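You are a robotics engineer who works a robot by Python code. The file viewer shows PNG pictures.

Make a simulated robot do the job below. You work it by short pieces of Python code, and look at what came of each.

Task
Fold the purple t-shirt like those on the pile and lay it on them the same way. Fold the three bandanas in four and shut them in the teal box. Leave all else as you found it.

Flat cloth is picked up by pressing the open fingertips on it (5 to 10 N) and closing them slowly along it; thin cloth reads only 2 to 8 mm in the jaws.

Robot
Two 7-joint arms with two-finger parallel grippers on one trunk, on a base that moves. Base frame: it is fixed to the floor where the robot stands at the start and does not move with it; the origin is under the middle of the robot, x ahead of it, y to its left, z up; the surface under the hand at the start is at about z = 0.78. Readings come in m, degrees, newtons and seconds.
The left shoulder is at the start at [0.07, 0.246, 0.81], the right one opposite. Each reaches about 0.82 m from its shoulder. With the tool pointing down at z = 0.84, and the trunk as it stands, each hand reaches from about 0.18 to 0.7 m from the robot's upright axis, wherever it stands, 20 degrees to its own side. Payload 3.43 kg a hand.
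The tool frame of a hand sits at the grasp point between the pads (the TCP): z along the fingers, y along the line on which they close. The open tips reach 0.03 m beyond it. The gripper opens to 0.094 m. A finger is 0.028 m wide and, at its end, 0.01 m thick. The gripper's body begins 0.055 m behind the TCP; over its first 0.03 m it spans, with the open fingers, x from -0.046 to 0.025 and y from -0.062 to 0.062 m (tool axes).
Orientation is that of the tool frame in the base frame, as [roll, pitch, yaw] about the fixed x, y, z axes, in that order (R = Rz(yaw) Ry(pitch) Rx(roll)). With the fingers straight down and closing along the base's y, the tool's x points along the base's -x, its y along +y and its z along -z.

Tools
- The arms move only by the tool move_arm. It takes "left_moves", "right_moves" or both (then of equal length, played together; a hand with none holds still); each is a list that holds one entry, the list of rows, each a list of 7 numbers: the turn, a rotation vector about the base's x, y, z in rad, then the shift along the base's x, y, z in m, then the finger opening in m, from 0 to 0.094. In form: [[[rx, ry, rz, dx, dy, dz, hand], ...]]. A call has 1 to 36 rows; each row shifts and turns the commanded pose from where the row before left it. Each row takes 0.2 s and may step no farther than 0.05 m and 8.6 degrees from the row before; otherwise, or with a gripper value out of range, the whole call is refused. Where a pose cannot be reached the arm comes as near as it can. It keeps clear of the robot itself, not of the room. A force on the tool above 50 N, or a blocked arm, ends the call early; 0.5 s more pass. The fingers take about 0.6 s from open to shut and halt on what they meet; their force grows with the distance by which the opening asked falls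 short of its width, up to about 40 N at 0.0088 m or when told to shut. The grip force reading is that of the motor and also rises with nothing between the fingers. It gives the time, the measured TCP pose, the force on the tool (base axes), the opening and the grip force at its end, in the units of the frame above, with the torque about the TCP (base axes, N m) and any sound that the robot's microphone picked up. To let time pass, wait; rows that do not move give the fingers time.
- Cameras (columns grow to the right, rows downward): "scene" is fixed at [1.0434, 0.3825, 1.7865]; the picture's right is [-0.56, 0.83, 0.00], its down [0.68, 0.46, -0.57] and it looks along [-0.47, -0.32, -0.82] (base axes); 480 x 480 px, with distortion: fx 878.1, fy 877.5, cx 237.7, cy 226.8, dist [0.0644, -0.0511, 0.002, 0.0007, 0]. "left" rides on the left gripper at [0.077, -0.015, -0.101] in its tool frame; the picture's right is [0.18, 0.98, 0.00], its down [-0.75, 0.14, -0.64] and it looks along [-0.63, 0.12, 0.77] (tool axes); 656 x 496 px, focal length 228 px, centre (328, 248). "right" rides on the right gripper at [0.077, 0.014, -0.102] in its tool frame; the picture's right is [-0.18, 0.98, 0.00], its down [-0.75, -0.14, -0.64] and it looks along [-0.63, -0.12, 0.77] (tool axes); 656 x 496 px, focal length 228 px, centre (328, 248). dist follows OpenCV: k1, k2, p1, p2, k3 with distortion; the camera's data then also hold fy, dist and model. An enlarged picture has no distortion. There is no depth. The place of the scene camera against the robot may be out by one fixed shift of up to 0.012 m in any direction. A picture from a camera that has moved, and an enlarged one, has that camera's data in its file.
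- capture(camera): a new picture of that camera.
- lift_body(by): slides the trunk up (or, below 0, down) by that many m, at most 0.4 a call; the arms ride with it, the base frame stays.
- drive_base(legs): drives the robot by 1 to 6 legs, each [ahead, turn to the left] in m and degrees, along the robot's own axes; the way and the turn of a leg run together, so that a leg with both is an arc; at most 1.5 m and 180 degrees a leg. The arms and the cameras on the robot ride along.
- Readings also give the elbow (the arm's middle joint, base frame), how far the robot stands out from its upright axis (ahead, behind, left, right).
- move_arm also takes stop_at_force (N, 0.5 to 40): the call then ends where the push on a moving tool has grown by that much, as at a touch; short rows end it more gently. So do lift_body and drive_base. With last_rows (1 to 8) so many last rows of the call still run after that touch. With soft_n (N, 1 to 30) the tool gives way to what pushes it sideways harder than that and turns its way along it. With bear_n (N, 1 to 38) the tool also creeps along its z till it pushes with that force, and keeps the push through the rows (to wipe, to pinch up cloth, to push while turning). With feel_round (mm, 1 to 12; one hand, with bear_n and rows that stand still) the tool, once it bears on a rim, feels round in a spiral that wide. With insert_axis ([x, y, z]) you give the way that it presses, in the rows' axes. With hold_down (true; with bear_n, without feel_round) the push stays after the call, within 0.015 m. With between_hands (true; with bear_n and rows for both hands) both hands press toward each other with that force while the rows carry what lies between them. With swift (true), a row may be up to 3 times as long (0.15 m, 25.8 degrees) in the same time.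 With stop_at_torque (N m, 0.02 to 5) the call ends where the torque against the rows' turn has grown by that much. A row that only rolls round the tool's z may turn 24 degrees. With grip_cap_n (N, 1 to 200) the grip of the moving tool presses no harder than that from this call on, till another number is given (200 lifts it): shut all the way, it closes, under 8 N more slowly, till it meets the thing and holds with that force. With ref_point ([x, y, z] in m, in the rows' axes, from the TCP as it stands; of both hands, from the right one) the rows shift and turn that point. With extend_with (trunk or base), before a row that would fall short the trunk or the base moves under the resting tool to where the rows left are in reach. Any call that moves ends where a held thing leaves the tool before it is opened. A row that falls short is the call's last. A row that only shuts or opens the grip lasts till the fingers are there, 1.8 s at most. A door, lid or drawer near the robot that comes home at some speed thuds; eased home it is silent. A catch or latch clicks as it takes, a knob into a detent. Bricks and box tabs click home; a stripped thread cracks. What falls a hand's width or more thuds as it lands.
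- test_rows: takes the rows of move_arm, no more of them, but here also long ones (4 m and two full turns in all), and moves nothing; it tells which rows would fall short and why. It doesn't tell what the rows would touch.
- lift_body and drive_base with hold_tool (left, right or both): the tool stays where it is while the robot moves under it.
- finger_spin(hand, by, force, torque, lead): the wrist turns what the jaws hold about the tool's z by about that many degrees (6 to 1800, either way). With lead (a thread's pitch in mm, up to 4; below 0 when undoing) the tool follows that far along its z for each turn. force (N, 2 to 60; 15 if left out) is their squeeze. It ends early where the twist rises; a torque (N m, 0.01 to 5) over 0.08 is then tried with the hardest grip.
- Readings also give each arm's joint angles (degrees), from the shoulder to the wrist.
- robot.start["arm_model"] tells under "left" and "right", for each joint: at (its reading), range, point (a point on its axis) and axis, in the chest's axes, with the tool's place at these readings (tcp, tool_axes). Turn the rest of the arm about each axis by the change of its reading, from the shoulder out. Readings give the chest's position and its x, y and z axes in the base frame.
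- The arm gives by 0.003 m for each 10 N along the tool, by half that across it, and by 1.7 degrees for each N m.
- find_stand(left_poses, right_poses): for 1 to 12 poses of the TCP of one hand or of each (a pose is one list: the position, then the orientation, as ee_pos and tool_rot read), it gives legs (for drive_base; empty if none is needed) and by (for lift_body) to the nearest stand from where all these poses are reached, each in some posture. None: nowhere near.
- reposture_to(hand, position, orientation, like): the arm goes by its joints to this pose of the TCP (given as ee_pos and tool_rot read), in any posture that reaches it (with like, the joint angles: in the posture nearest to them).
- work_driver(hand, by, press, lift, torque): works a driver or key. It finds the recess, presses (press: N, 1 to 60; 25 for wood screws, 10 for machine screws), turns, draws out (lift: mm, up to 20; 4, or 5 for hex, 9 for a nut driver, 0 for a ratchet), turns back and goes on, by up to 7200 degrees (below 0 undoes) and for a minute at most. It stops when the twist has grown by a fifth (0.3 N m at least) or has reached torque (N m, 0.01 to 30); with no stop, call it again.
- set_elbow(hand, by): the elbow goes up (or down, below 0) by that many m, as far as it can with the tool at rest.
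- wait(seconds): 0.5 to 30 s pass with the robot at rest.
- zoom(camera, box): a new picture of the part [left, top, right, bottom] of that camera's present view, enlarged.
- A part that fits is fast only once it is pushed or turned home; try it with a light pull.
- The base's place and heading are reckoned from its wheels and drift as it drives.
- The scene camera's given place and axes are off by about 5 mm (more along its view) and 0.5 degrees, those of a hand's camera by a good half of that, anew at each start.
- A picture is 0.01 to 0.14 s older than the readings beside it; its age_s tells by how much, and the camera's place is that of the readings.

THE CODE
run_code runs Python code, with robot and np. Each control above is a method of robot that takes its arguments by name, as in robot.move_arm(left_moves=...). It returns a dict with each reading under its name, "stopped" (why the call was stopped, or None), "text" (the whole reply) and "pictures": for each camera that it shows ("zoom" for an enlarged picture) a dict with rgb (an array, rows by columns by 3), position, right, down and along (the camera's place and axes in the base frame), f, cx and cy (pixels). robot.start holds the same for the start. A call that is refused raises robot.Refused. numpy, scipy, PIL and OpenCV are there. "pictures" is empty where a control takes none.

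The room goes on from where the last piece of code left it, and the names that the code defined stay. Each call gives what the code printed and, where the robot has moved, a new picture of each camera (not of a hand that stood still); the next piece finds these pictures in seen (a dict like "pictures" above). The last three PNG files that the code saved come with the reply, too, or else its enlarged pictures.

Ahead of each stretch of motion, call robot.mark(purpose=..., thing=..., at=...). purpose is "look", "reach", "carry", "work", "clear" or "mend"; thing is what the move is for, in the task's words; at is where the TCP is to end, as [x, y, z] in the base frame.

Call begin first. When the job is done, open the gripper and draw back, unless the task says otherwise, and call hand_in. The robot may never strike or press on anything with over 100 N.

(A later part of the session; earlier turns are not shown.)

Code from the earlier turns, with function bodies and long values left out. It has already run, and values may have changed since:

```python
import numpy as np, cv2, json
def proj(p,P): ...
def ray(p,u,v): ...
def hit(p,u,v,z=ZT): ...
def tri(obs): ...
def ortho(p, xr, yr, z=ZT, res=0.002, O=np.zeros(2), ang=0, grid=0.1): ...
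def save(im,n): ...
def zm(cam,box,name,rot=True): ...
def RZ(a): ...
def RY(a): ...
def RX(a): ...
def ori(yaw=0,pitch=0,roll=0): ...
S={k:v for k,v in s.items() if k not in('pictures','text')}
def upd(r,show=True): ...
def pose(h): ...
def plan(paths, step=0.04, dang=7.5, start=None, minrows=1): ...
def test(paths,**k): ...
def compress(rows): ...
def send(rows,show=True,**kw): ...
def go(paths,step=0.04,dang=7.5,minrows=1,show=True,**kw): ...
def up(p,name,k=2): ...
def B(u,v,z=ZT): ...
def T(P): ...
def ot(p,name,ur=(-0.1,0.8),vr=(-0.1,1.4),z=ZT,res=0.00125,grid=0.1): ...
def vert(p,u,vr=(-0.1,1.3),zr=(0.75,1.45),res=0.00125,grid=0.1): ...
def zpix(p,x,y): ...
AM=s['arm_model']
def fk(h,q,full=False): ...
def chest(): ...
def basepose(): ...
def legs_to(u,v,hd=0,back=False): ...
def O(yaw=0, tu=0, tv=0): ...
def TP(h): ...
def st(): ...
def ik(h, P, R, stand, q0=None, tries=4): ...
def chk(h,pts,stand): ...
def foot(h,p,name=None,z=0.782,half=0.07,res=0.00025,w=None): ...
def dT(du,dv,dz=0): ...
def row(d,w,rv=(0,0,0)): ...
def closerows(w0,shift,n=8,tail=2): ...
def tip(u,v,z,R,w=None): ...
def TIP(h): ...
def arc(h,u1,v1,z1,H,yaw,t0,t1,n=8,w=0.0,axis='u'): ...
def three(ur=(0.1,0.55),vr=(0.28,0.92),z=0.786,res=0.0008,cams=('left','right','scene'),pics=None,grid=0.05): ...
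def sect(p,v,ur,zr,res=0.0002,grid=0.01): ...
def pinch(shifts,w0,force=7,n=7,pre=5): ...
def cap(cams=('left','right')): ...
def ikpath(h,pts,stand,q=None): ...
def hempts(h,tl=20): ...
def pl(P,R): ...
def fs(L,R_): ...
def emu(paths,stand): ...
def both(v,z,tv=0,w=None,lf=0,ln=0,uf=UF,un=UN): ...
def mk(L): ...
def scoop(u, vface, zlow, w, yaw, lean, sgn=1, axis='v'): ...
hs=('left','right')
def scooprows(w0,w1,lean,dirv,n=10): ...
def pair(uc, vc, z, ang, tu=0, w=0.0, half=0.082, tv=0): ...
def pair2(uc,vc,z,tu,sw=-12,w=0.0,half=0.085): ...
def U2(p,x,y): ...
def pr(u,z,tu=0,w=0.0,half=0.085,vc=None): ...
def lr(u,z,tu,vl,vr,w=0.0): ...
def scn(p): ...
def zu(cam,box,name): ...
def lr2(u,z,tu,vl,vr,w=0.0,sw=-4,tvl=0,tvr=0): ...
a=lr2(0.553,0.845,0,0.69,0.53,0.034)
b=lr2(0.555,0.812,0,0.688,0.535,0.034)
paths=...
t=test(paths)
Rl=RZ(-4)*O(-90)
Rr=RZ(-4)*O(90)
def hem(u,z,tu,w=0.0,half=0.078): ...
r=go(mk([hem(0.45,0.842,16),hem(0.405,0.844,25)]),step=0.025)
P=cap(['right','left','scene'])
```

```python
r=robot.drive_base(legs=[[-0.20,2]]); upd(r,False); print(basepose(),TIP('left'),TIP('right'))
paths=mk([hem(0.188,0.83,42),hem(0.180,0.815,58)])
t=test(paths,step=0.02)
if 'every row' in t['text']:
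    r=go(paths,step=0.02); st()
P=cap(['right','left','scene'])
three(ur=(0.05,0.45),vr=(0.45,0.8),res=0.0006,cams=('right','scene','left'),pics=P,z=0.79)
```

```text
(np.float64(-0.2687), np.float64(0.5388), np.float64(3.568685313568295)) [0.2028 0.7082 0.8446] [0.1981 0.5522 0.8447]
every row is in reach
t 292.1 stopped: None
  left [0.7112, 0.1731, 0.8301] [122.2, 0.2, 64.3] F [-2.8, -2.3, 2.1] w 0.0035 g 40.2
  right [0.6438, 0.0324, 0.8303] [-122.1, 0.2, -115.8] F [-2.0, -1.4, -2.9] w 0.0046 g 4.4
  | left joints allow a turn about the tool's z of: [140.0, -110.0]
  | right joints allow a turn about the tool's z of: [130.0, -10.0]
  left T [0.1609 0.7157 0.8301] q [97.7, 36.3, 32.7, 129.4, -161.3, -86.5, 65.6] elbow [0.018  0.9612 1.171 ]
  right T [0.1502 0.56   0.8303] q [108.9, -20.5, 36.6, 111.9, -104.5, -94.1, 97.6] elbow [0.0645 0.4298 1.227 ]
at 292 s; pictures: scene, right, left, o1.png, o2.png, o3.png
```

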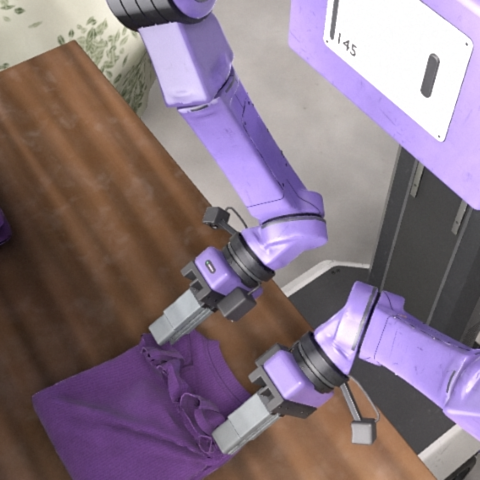

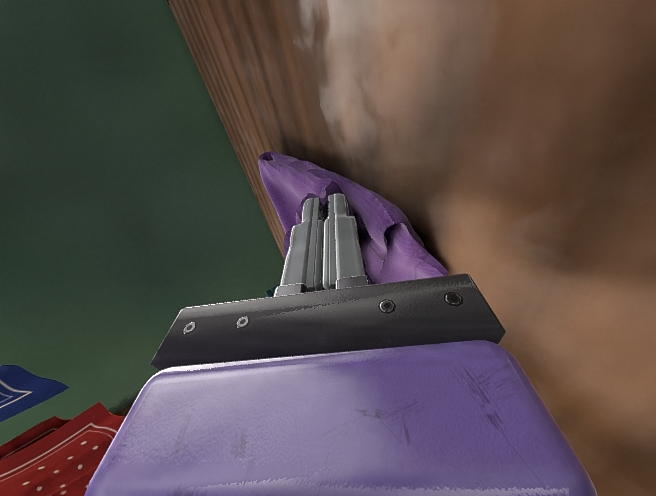

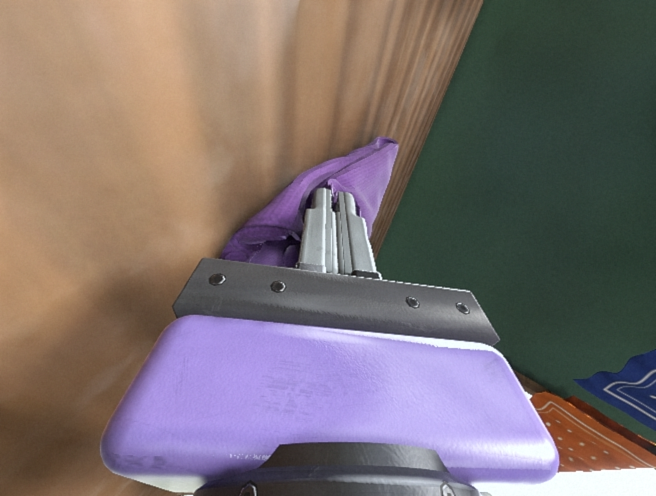

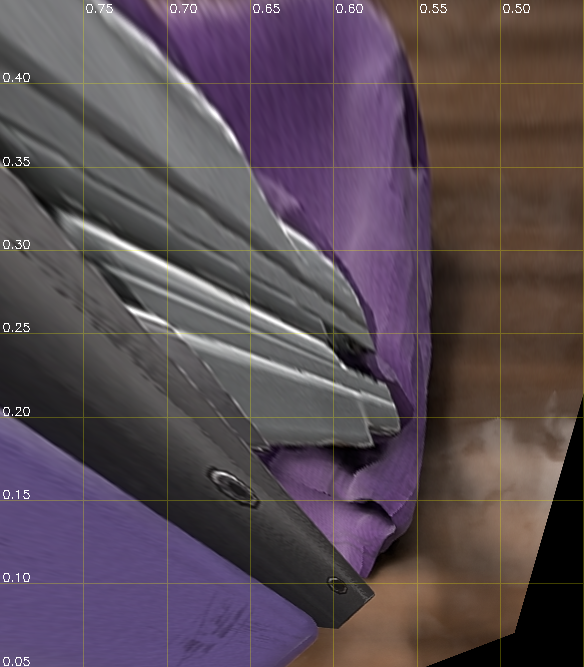

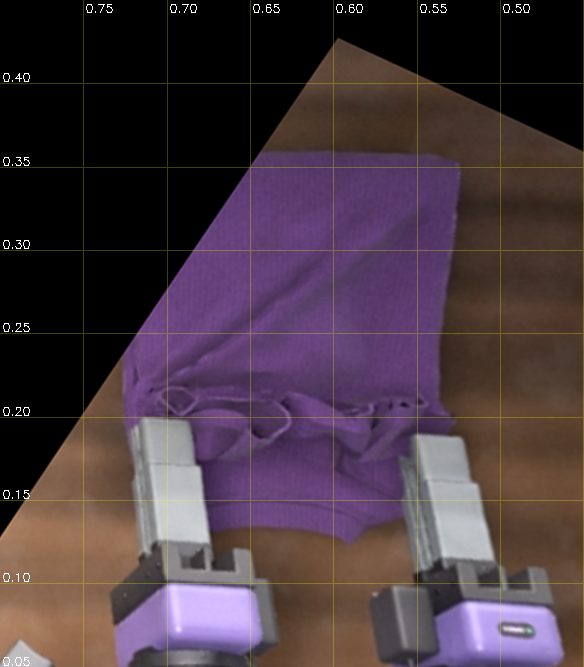

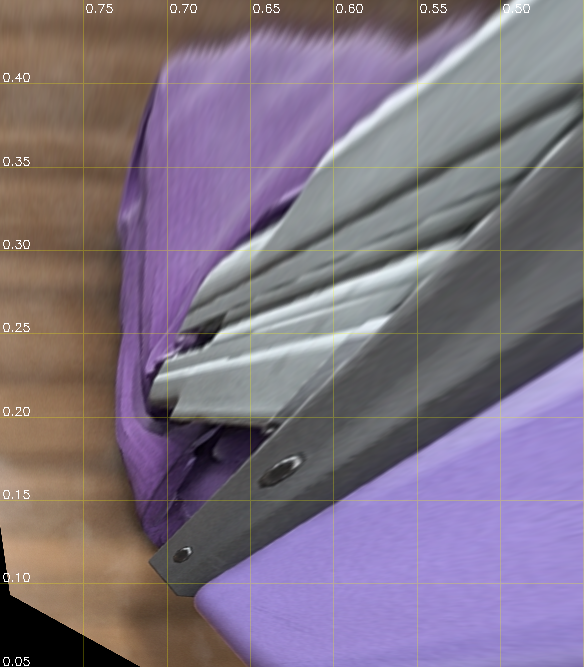

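```python
z=zu('scene',[20,300,270,480],'z1.png')
zu('left',[230,220,480,400],'z2.png'); zu('right',[190,200,440,400],'z3.png')
```

```text
at 292 s; pictures: z1.png, z2.png, z3.png
```

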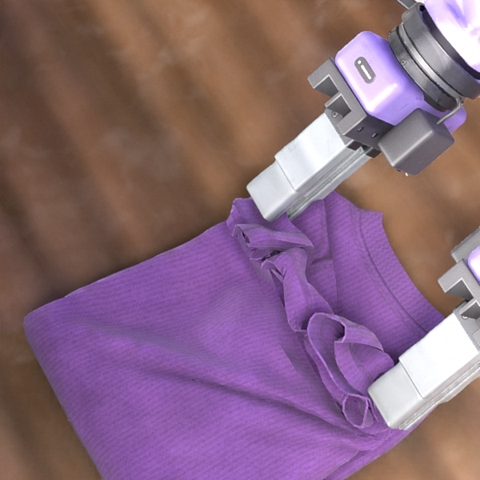

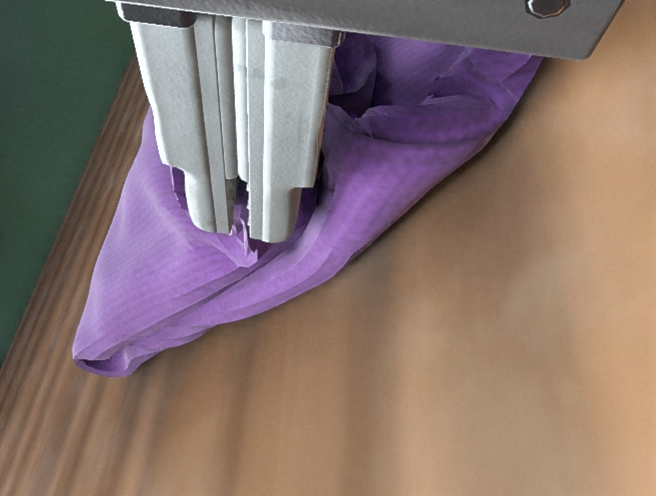

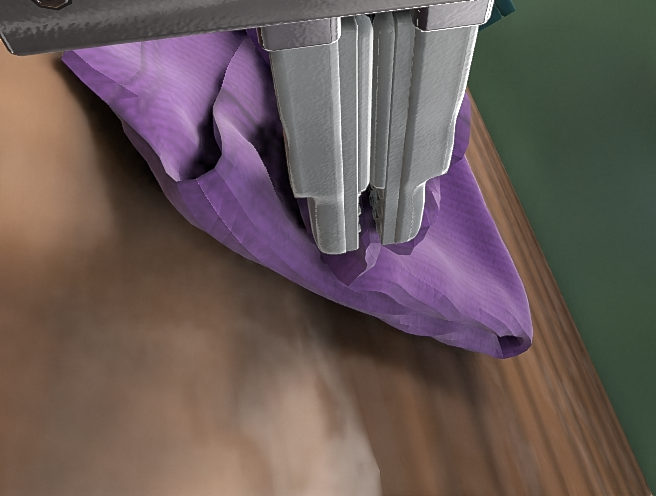

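```python
paths=mk([hem(0.177,0.808,25),hem(0.176,0.803,0)])
r=go(paths,step=0.02,show=False)
robot.mark(purpose='clear',thing='purple t-shirt: hem laid on the shoulders',at=list(map(float,B(0.16,0.635,0.88))))
send({h:[row([0,0,0],0.02)]*2 for h in hs},show=False)
def hem2(u,z,w,half=0.076): 
    return lr2(u,z,0,0.636+half,0.636-half,w)
paths=mk([hem2(0.150,0.801,0.036),hem2(0.122,0.803,0.04),hem2(0.112,0.825,0.035),hem2(0.17,0.86,0.02)])
t=test(paths,step=0.018)
if 'every row' in t['text']:
    r=go(paths,step=0.018)
P=cap(['right','left','scene'])
three(ur=(0.05,0.45),vr=(0.45,0.8),res=0.0006,cams=('right','scene','left'),pics=P,z=0.795)
```

```text
every row is in reach
t 297.9 stopped: None
  left [0.7229, 0.1648, 0.8897] [179.9, 0.2, 64.3] F [-0.5, -0.2, 0.1] w 0.0205 g 0.0
  right [0.6566, 0.0271, 0.8896] [179.9, -0.1, -116.1] F [-1.1, 0.5, 0.3] w 0.0205 g 0.0
  | left joints allow a turn about the tool's z of: [160.0, -210.0]
  | right joints allow a turn about the tool's z of: [190.0, -200.0]
at 298 s; pictures: scene, right, left, o1.png, o2.png, o3.png
```

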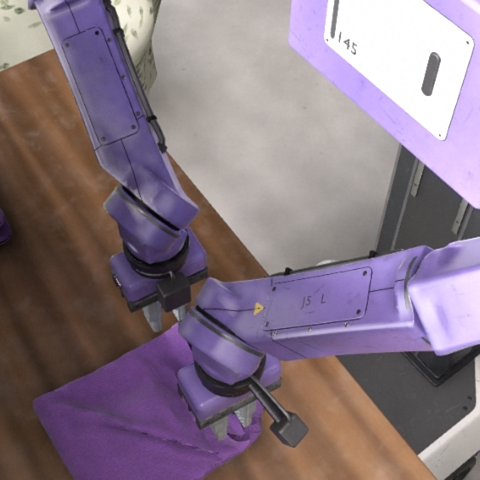

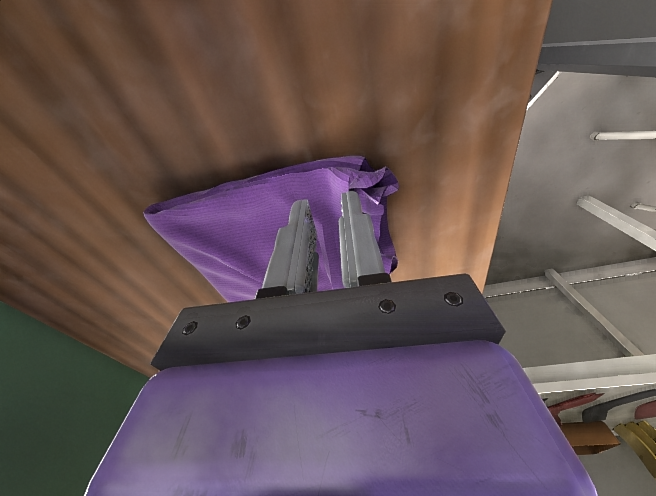

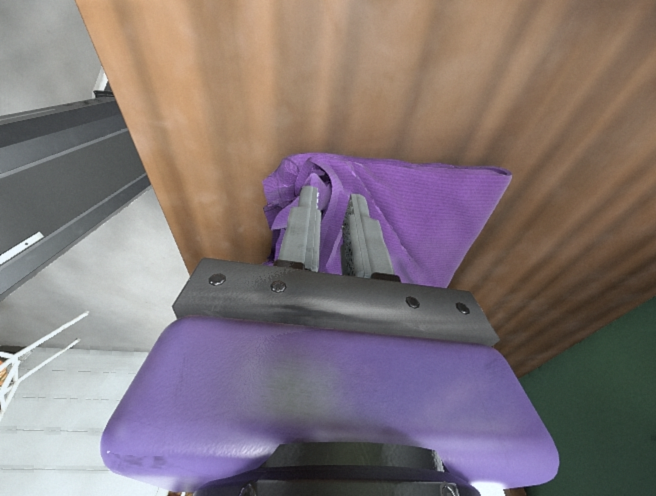

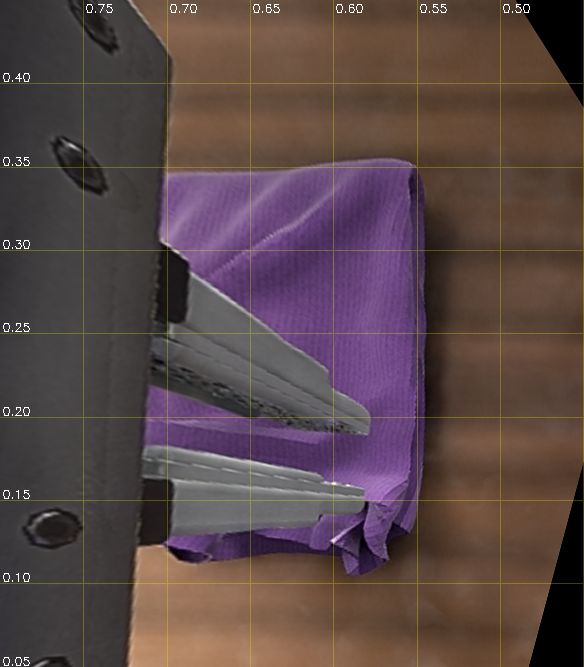

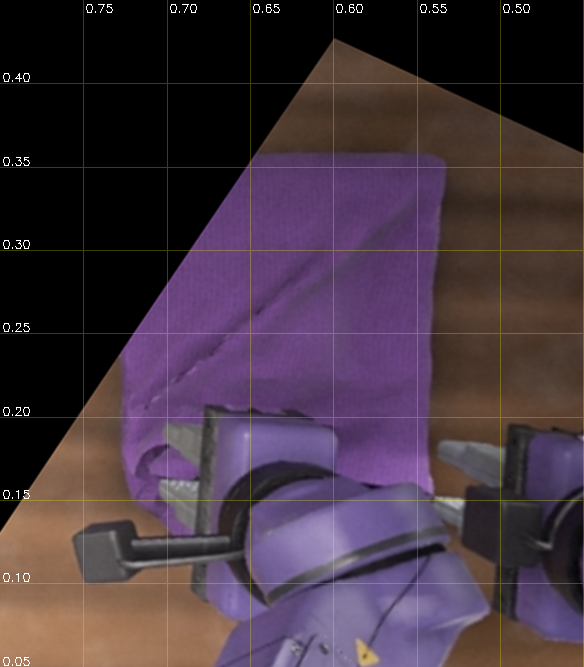

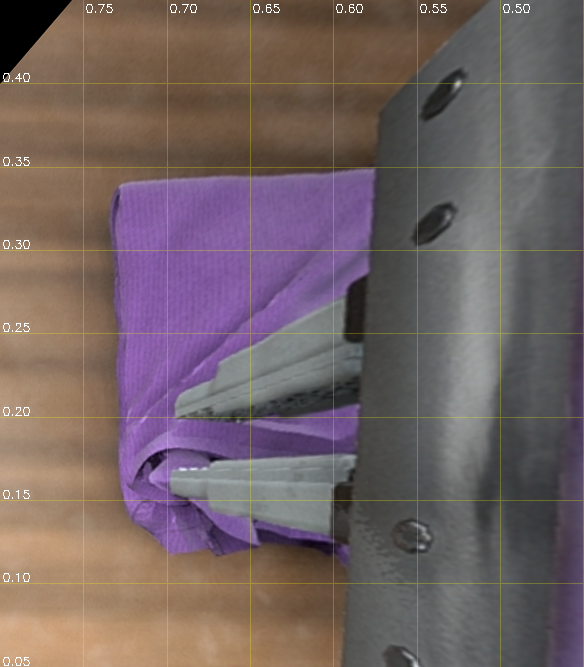

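```python
zu('left',[290,240,420,360],'z2.png'); zu('right',[230,250,360,360],'z3.png'); z=zu('scene',[170,370,280,470],'z1.png')
```

```text
at 298 s; pictures: z2.png, z3.png, z1.png
```

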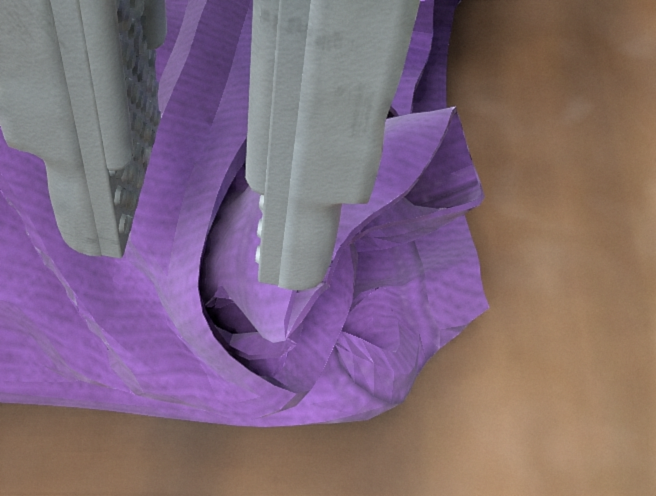

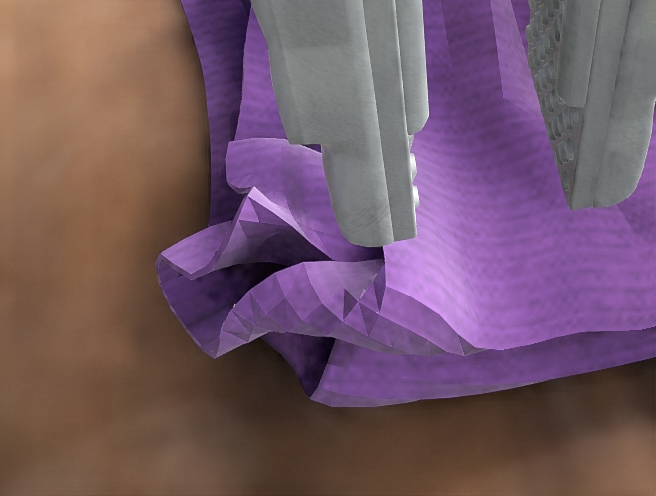

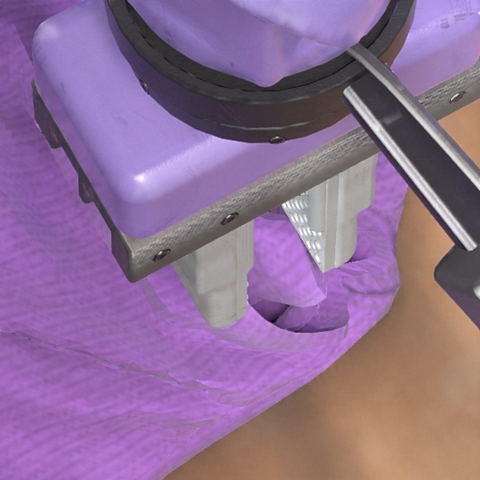

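```python
robot.mark(purpose='reach',thing='purple t-shirt: behind the fold',at=list(map(float,B(0.368,0.638,0.813))))
def beh(u,z,w=0.0,tu=0): return tip(u-0.004,0.70,z,RZ(-3)*O(-90,tu),w),tip(u+0.004,0.577,z,RZ(-3)*O(90,tu),w)
paths=mk([beh(0.30,0.85,0.005),beh(0.362,0.825),beh(0.370,0.785)])
t=test(paths)
if 'every row' in t['text']:
    r=go(paths); st()
    P=cap(['right','left','scene'])
    three(ur=(0.05,0.45),vr=(0.45,0.8),res=0.0006,cams=('right','scene','left'),pics=P,z=0.79)
```

```text
right hand would fall short: row 6, 7 (row 6: the arm is stretched; short by 0.007 m and 0.0 degrees; the last pose is in reach with the trunk moved by -0.15 m; with extend_with the robot looks for a place from which the rows are in reach)
at 298 s; pictures: scene
```

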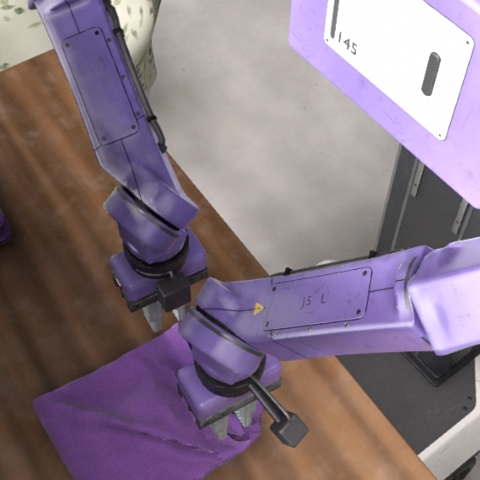

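```python
def beh(u,z,w=0.0,tu=4,tv=12): return tip(u-0.004,0.70,z,RZ(-3)*O(-90,tu),w),tip(u+0.004,0.575,z+0.001,RZ(-3)*O(90,tu,tv),w)
paths=mk([beh(0.30,0.85,0.005,3,8),beh(0.362,0.825),beh(0.370,0.785)])
t=test(paths)
if 'every row' in t['text']:
    r=go(paths); st()
    P=cap(['right','left','scene'])
    three(ur=(0.05,0.45),vr=(0.45,0.8),res=0.0006,cams=('right','scene','left'),pics=P,z=0.79)
```

```text
every row is in reach
t 300.3 stopped: None
  left [0.8946, 0.0833, 0.8147] [176.2, 0.1, 65.3] F [-0.3, -0.7, 0.0] w 0.0 g 31.4
  right [0.8534, -0.0414, 0.8158] [-175.8, 11.9, -114.7] F [-0.8, -0.2, -0.2] w 0.0 g 31.4
  | left joints allow a turn about the tool's z of: [130.0, -240.0]
  | right joints allow a turn about the tool's z of: [210.0, -140.0]
  left T [0.3645 0.7    0.8147] q [92.0, 5.6, 43.8, 46.7, -36.8, -66.2, -47.5] elbow [0.0735 0.8132 1.157 ]
  right T [0.3723 0.5689 0.8158] q [81.0, -1.9, 66.9, 35.0, -50.5, -68.7, -30.9] elbow [0.0949 0.3504 1.111 ]
at 300 s; pictures: scene, right, left, o1.png, o2.png, o3.png
```

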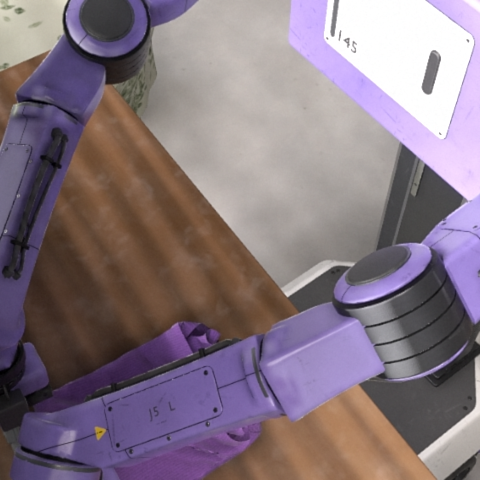

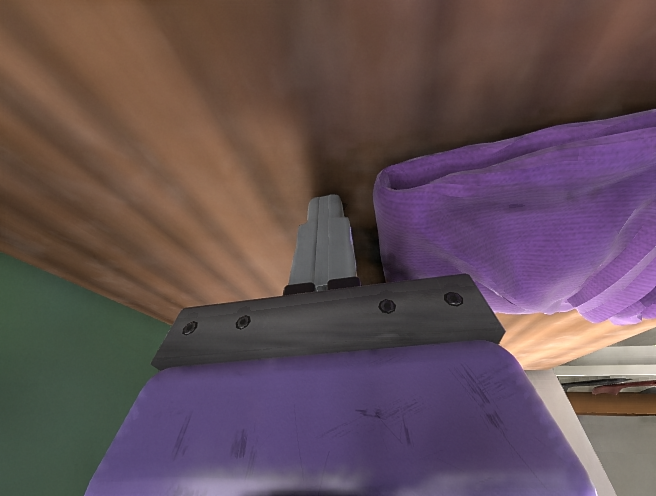

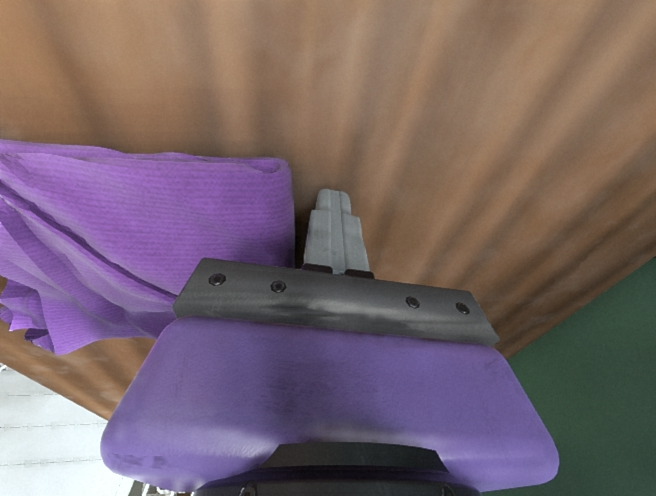

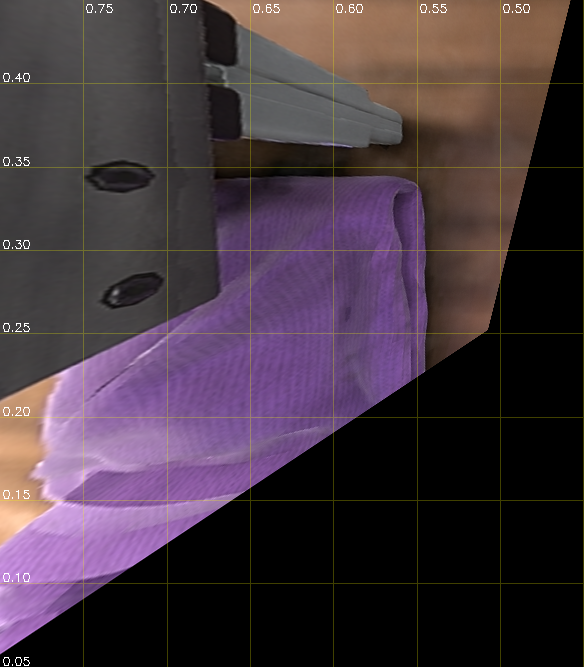

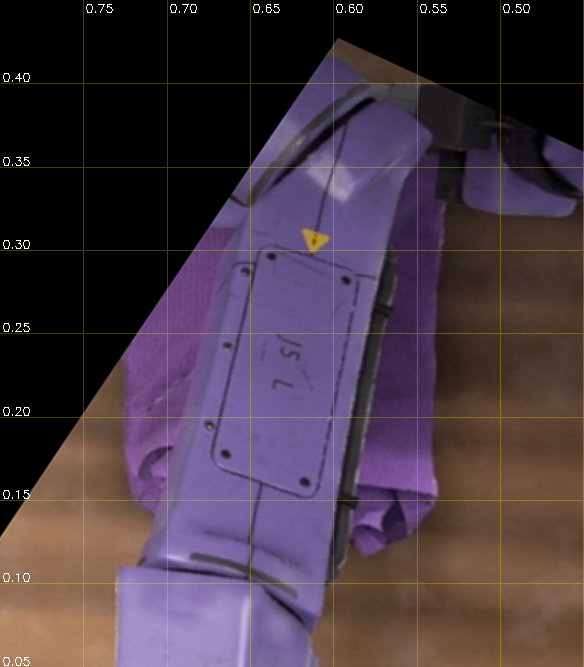

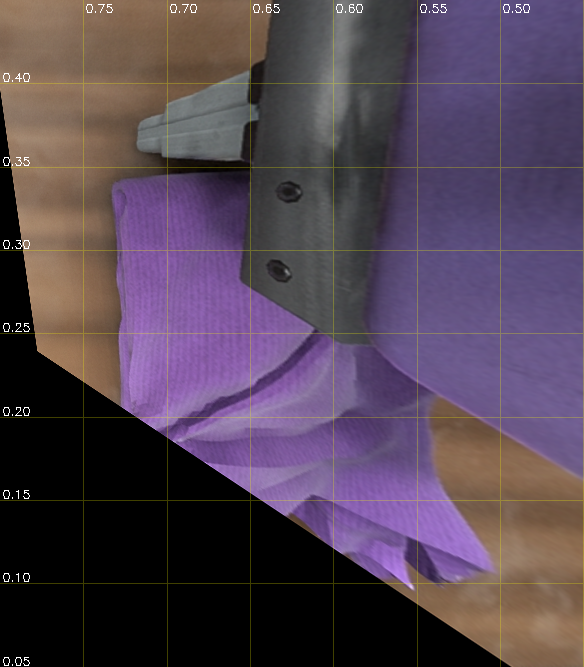

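```python
robot.mark(purpose='work',thing='purple t-shirt: push the collar end over the table edge',at=list(map(float,B(0.175,0.63,0.812))))
def psh(u,tu=0,tv=6): return tip(u-0.002,0.70,0.7822,RZ(-2)*O(-90,tu),0.0),tip(u+0.002,0.575,0.7830,RZ(-2)*O(90,tu,tv),0.0)
r=go(mk([psh(0.356,2,10),psh(0.30,-2,5)]),step=0.015)
P=cap(['right','left','scene'])
three(ur=(0.0,0.4),vr=(0.45,0.8),res=0.0006,cams=('right','scene','left'),pics=P,z=0.79)
```

```text
t 301.9 stopped: None
  left [0.8337, 0.1075, 0.812] [-178.4, -0.2, 66.2] F [0.1, -0.4, 0.0] w 0.0 g 31.6
  right [0.7903, -0.0124, 0.8128] [178.1, 5.4, -113.6] F [-0.3, -0.1, -0.2] w 0.0 g 31.0
  | left joints allow a turn about the tool's z of: [140.0, -250.0]
  | right joints allow a turn about the tool's z of: [220.0, -160.0]
at 302 s; pictures: scene, right, left, o1.png, o2.png, o3.png
```

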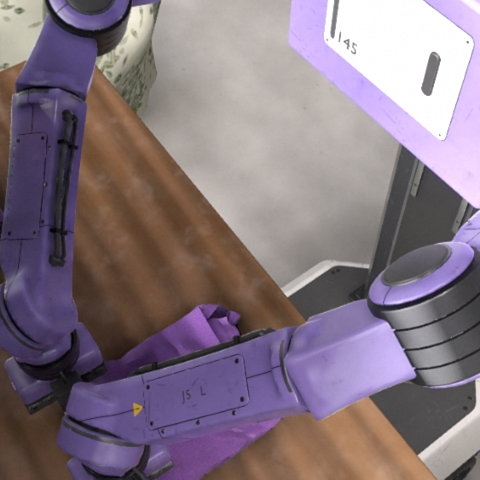

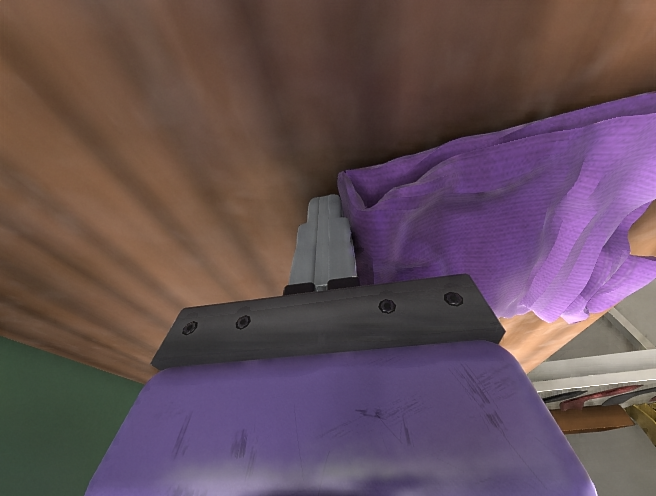

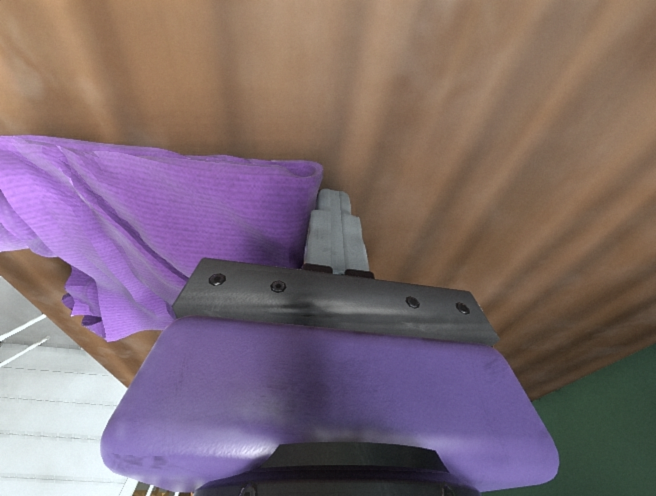

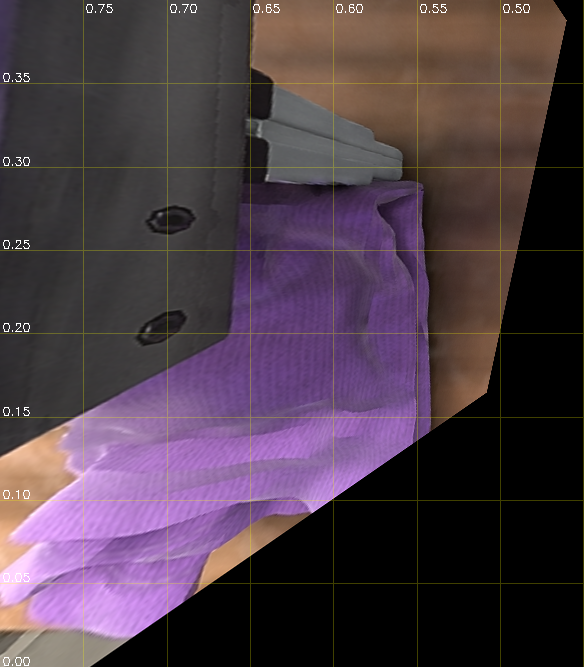

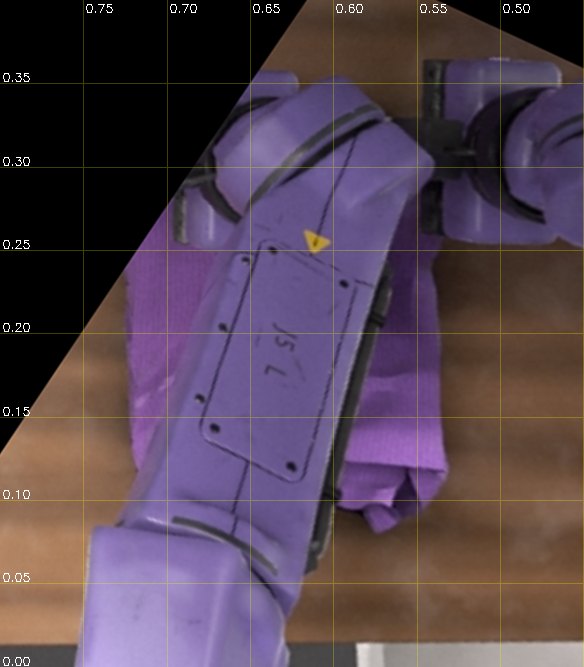

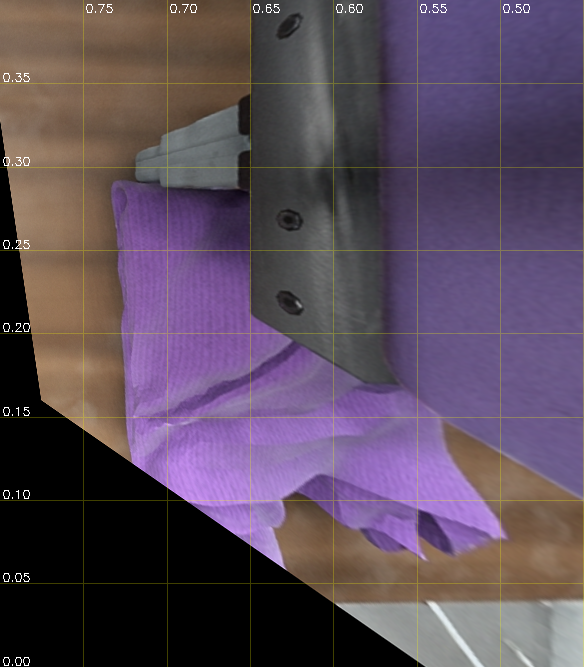

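```python
r=robot.drive_base(legs=[[-0.118,0]]); upd(r,True); print(basepose(),TIP('left'),TIP('right'))
P=cap(['right','left','scene'])
ot(scn(P['scene']),'o1.png',(-0.1,0.3),(0.45,0.8),0.787,0.0006,0.05);pass
```

```text
t 306.5 stopped: None
  left [0.7188, 0.1468, 0.8127] [-178.4, -0.1, 66.3] F [-0.5, -0.8, 0.1] w 0.0 g 31.1
  right [0.6755, 0.0268, 0.8136] [178.1, 5.5, -113.5] F [-0.4, -0.5, -0.2] w 0.0 g 31.4
(np.float64(-0.3893), np.float64(0.5336), np.float64(3.368685313568296)) [0.1768 0.6941 0.7827] [0.1808 0.5695 0.7838]
at 307 s; pictures: scene, right, left, o1.png
```

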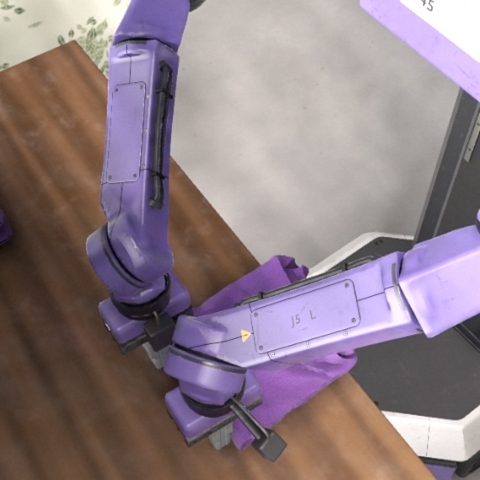

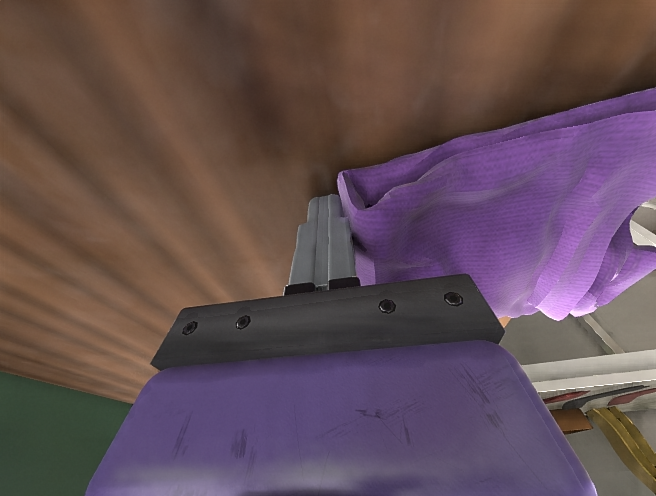

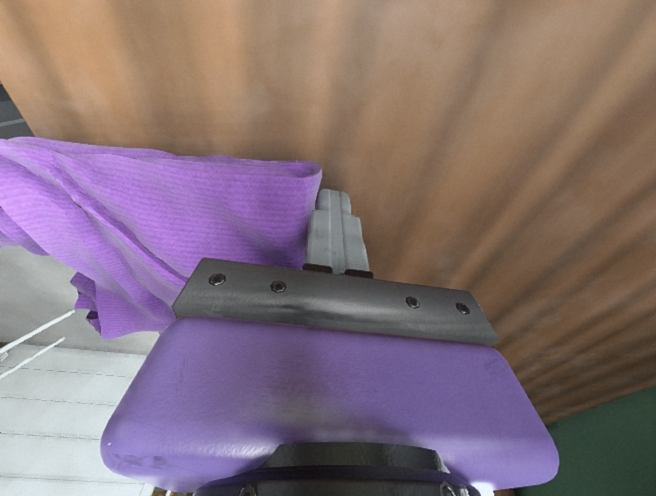

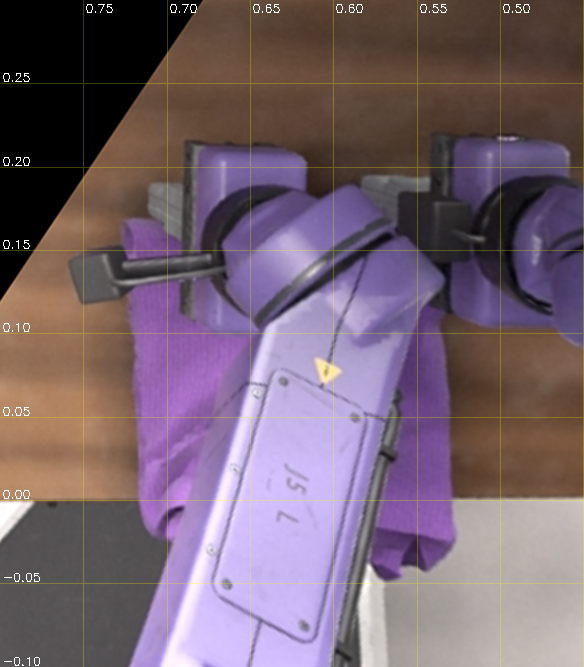

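```python
z=zu('scene',[250,240,370,400],'z1.png'); ot(scn(z),'o1.png',(-0.07,0.06),(0.50,0.76),0.787,0.00035,0.02)
zu('left',[500,200,656,400],'z2.png');pass
```

```text
at 307 s; pictures: z1.png, o1.png, z2.png
```

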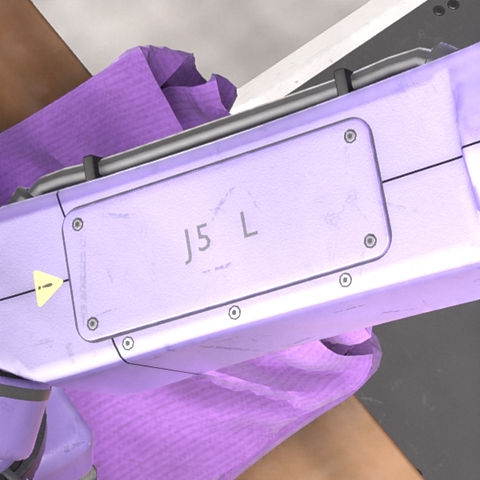

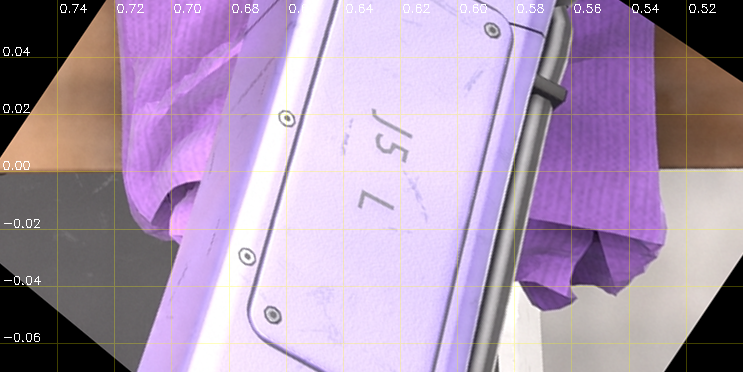

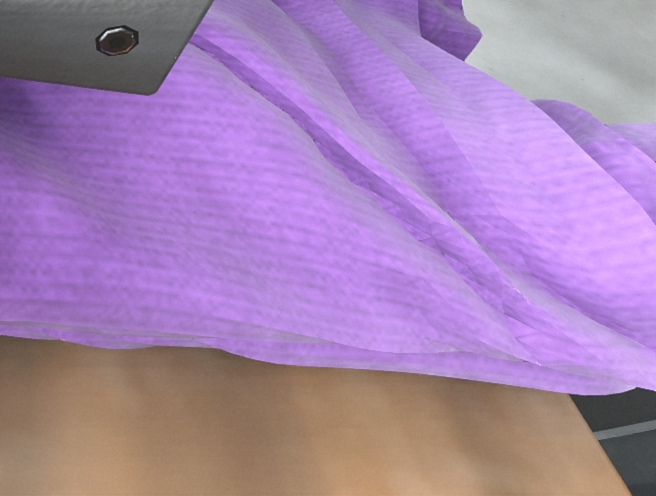

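```python
print(AM['left']['range'],AM['right']['range'])
def chk2(pts,stand):
    for h,i in (('left',0),('right',1)):
        q=None;out=[]
        for p in pts:
            e,q=ik(h,p[i][0],p[i][1],stand,q);out.append(round(float(e),1))
        _,_,js=fk(h,q,True)
        print(' ',h,stand,out,np.round(q),'elbow',np.round(js[3],2))
cz=S['chest position'][2]
for stand in [(-0.50,0.527,3,cz),(-0.55,0.525,3,cz),(-0.55,0.525,3,cz-0.1),(-0.60,0.52,3,cz)]:
  for tu in (80,90):
    print(tu)
    chk2([lr(-0.004,0.785,t_,0.697,0.556) for t_ in (40,60,tu)],stand)
```

```text
[[-66.0, 170.0], [-23.0, 147.0], [-147.0, 147.0], [2.0, 144.0], [-164.0, 164.0], [-164.0, 164.0], [-172.0, 172.0]] [[-66.0, 170.0], [-23.0, 147.0], [-147.0, 147.0], [2.0, 144.0], [-164.0, 164.0], [-164.0, 164.0], [-172.0, 172.0]]
80
  left (-0.5, 0.527, 3, 1.1657) [0.0, 0.0, 0.0] [  94.  -21.    3.  108.  -20.  115. -125.] elbow [ 0.34  0.14 -0.01]
  right (-0.5, 0.527, 3, 1.1657) [0.0, 0.0, 0.0] [  84.  -18.   28.   91. -119. -120.  105.] elbow [ 0.34 -0.14 -0.05]
90
  left (-0.5, 0.527, 3, 1.1657) [0.0, 0.0, 0.0] [  86.  -21.   -0.  100.  -29.  131. -134.] elbow [ 0.34  0.14 -0.05]
  right (-0.5, 0.527, 3, 1.1657) [0.0, 0.0, 0.0] [  76.  -17.   27.   84. -120. -133.  111.] elbow [ 0.33 -0.15 -0.09]
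80
  left (-0.55, 0.525, 3, 1.1657) [0.0, 0.0, 0.0] [  87.   14.   26.  101. -158. -106.   96.] elbow [ 0.35  0.3  -0.04]
  right (-0.55, 0.525, 3, 1.1657) [0.0, 0.0, 0.0] [  85.  -17.   28.   84. -126. -108.   97.] elbow [ 0.34 -0.15 -0.05]
90
  left (-0.55, 0.525, 3, 1.1657) [0.0, 0.0, 0.0] [  80.   13.   26.   93. -159. -117.  102.] elbow [ 0.35  0.3  -0.08]
  right (-0.55, 0.525, 3, 1.1657) [0.0, 0.0, 0.0] [  77.  -17.   26.   76. -128. -120.  103.] elbow [ 0.33 -0.15 -0.09]
80
  left (-0.55, 0.525, 3, 1.0656999999999999) [0.0, 0.0, 0.0] [  98.   29.   34.  118. -162. -102.   80.] elbow [0.33 0.37 0.01]
  right (-0.55, 0.525, 3, 1.0656999999999999) [0.0, 0.0, 0.0] [  97.   -5.   41.  102. -125. -115.   90.] elbow [ 0.36 -0.2   0.01]
90
  left (-0.55, 0.525, 3, 1.0656999999999999) [0.0, 0.0, 0.0] [  94.   24.   32.  113. -162. -116.   91.] elbow [ 0.34  0.35 -0.01]
  right (-0.55, 0.525, 3, 1.0656999999999999) [0.0, 0.0, 0.0] [  94.  -11.   35.   96. -122. -126.  102.] elbow [ 0.35 -0.17 -0.  ]
80
  left (-0.6, 0.52, 3, 1.1657) [0.0, 0.0, 0.0] [  88.   12.   26.   92. -162.  -94.   92.] elbow [ 0.35  0.29 -0.04]
  right (-0.6, 0.52, 3, 1.1657) [0.0, 0.0, 0.0] [  85.  -18.   25.   75. -130.  -96.   91.] elbow [ 0.34 -0.15 -0.05]
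90
  left (-0.6, 0.52, 3, 1.1657) [0.0, 0.0, 0.0] [  81.   10.   25.   85. -162. -106.  100.] elbow [ 0.35  0.28 -0.07]
  right (-0.6, 0.52, 3, 1.1657) [0.0, 0.0, 0.0] [  77.  -19.   23.   66. -132. -106.   96.] elbow [ 0.33 -0.14 -0.09]
at 307 s; pictures: none, as the robot has not moved
```

```python
a,b=TIP('left'),TIP('right')
Rl,Rr=pose('left')[1],pose('right')[1]
go({'left':[tip(a[0]-0.021,a[1],0.7825,Rl,0.0)],'right':[tip(b[0]-0.016,b[1],0.7835,Rr,0.0)]},step=0.012,show=False)
robot.mark(purpose='reach',thing='purple t-shirt: shoulder corners, all layers',at=list(map(float,B(-0.034,0.627,0.785))))
paths=mk([lr(0.172,0.80,6,0.695,0.568,0.0),lr(0.16,0.845,22,0.70,0.566,0.01),lr(0.11,0.86,40,0.705,0.566,0.03)])
t=test(paths)
if 'every row' in t['text']:
    go(paths,show=False)
    r=robot.drive_base(legs=[[-0.18,0]]); upd(r,True); print(basepose(),TIP('left'),TIP('right'))
P=cap(['right','left','scene'])
ot(scn(P['scene']),'o1.png',(-0.1,0.3),(0.45,0.8),0.787,0.0006,0.05);pass
```

```text
every row is in reach
t 312.7 stopped: None
  left [0.4754, 0.2414, 0.8814] [140.3, 0.0, 68.2] F [-1.8, -2.0, 1.0] w 0.03 g 0.0
  right [0.4226, 0.1136, 0.8814] [-140.2, 0.0, -111.9] F [-1.1, -1.0, -1.9] w 0.03 g 0.0
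(np.float64(-0.5669), np.float64(0.5209), np.float64(3.268685313568298)) [-0.0643  0.6921  0.8583] [-0.0661  0.5538  0.8584]
at 313 s; pictures: scene, right, left, o1.png
```

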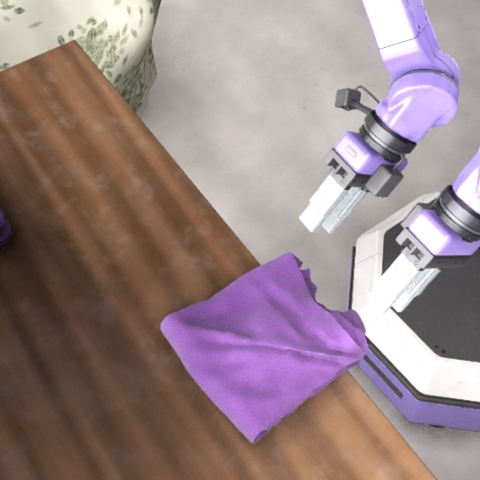

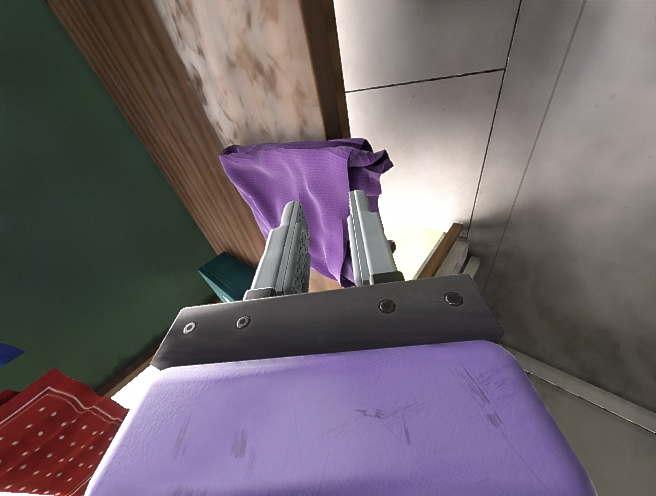

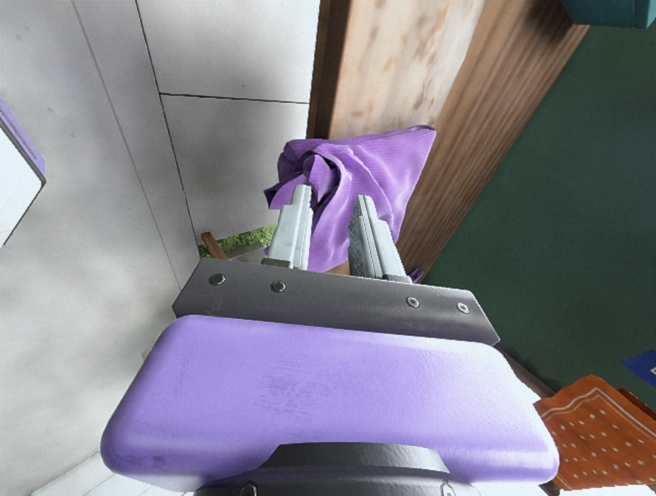

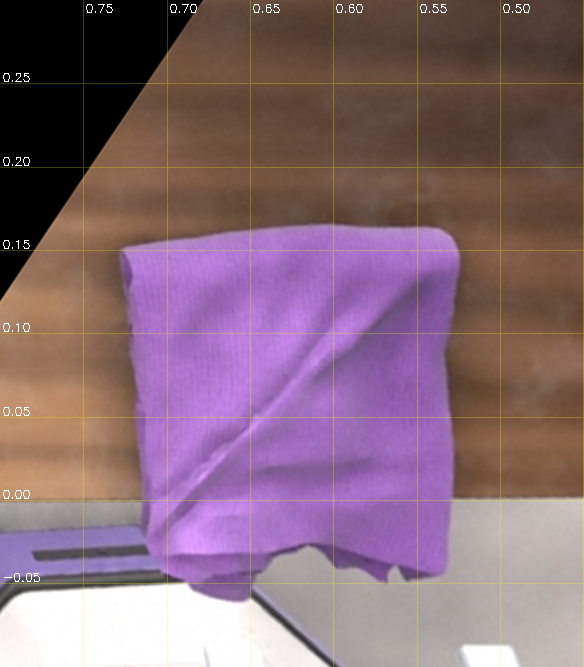

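```python
paths=mk([lr(-0.085,0.81,68,0.695,0.558,0.08),lr(-0.085,0.775,90,0.695,0.558,0.094)])
t=test(paths)
if 'every row' in t['text']:
    go(paths); st()
    P=cap(['right','left','scene'])
    zu('left',[170,150,490,390],'z1.png'); zu('right',[170,150,490,390],'z2.png'); zu('scene',[260,230,400,400],'z3.png')
```

```text
every row is in reach
t 314.9 stopped: None
  left [0.4446, 0.2562, 0.7765] [89.7, -0.1, 68.4] F [-3.6, -3.3, 3.7] w 0.094 g 0.1
  right [0.3938, 0.1295, 0.7765] [-89.9, 0.1, -111.8] F [-3.3, -1.7, -2.9] w 0.094 g 0.1
  | left joints allow a turn about the tool's z of: [310.0, -70.0]
  | right joints allow a turn about the tool's z of: [90.0, -50.0]
  left T [-0.1175  0.6945  0.7765] q [76.8, 11.3, 23.0, 99.9, -149.1, -134.8, 113.8] elbow [-0.2436  0.8314  1.075 ]
  right T [-0.118   0.558   0.7765] q [70.6, -14.2, 31.2, 81.7, -123.4, -137.4, 109.4] elbow [-0.2361  0.3792  1.051 ]
at 315 s; pictures: scene, right, left, z1.png, z2.png, z3.png
```

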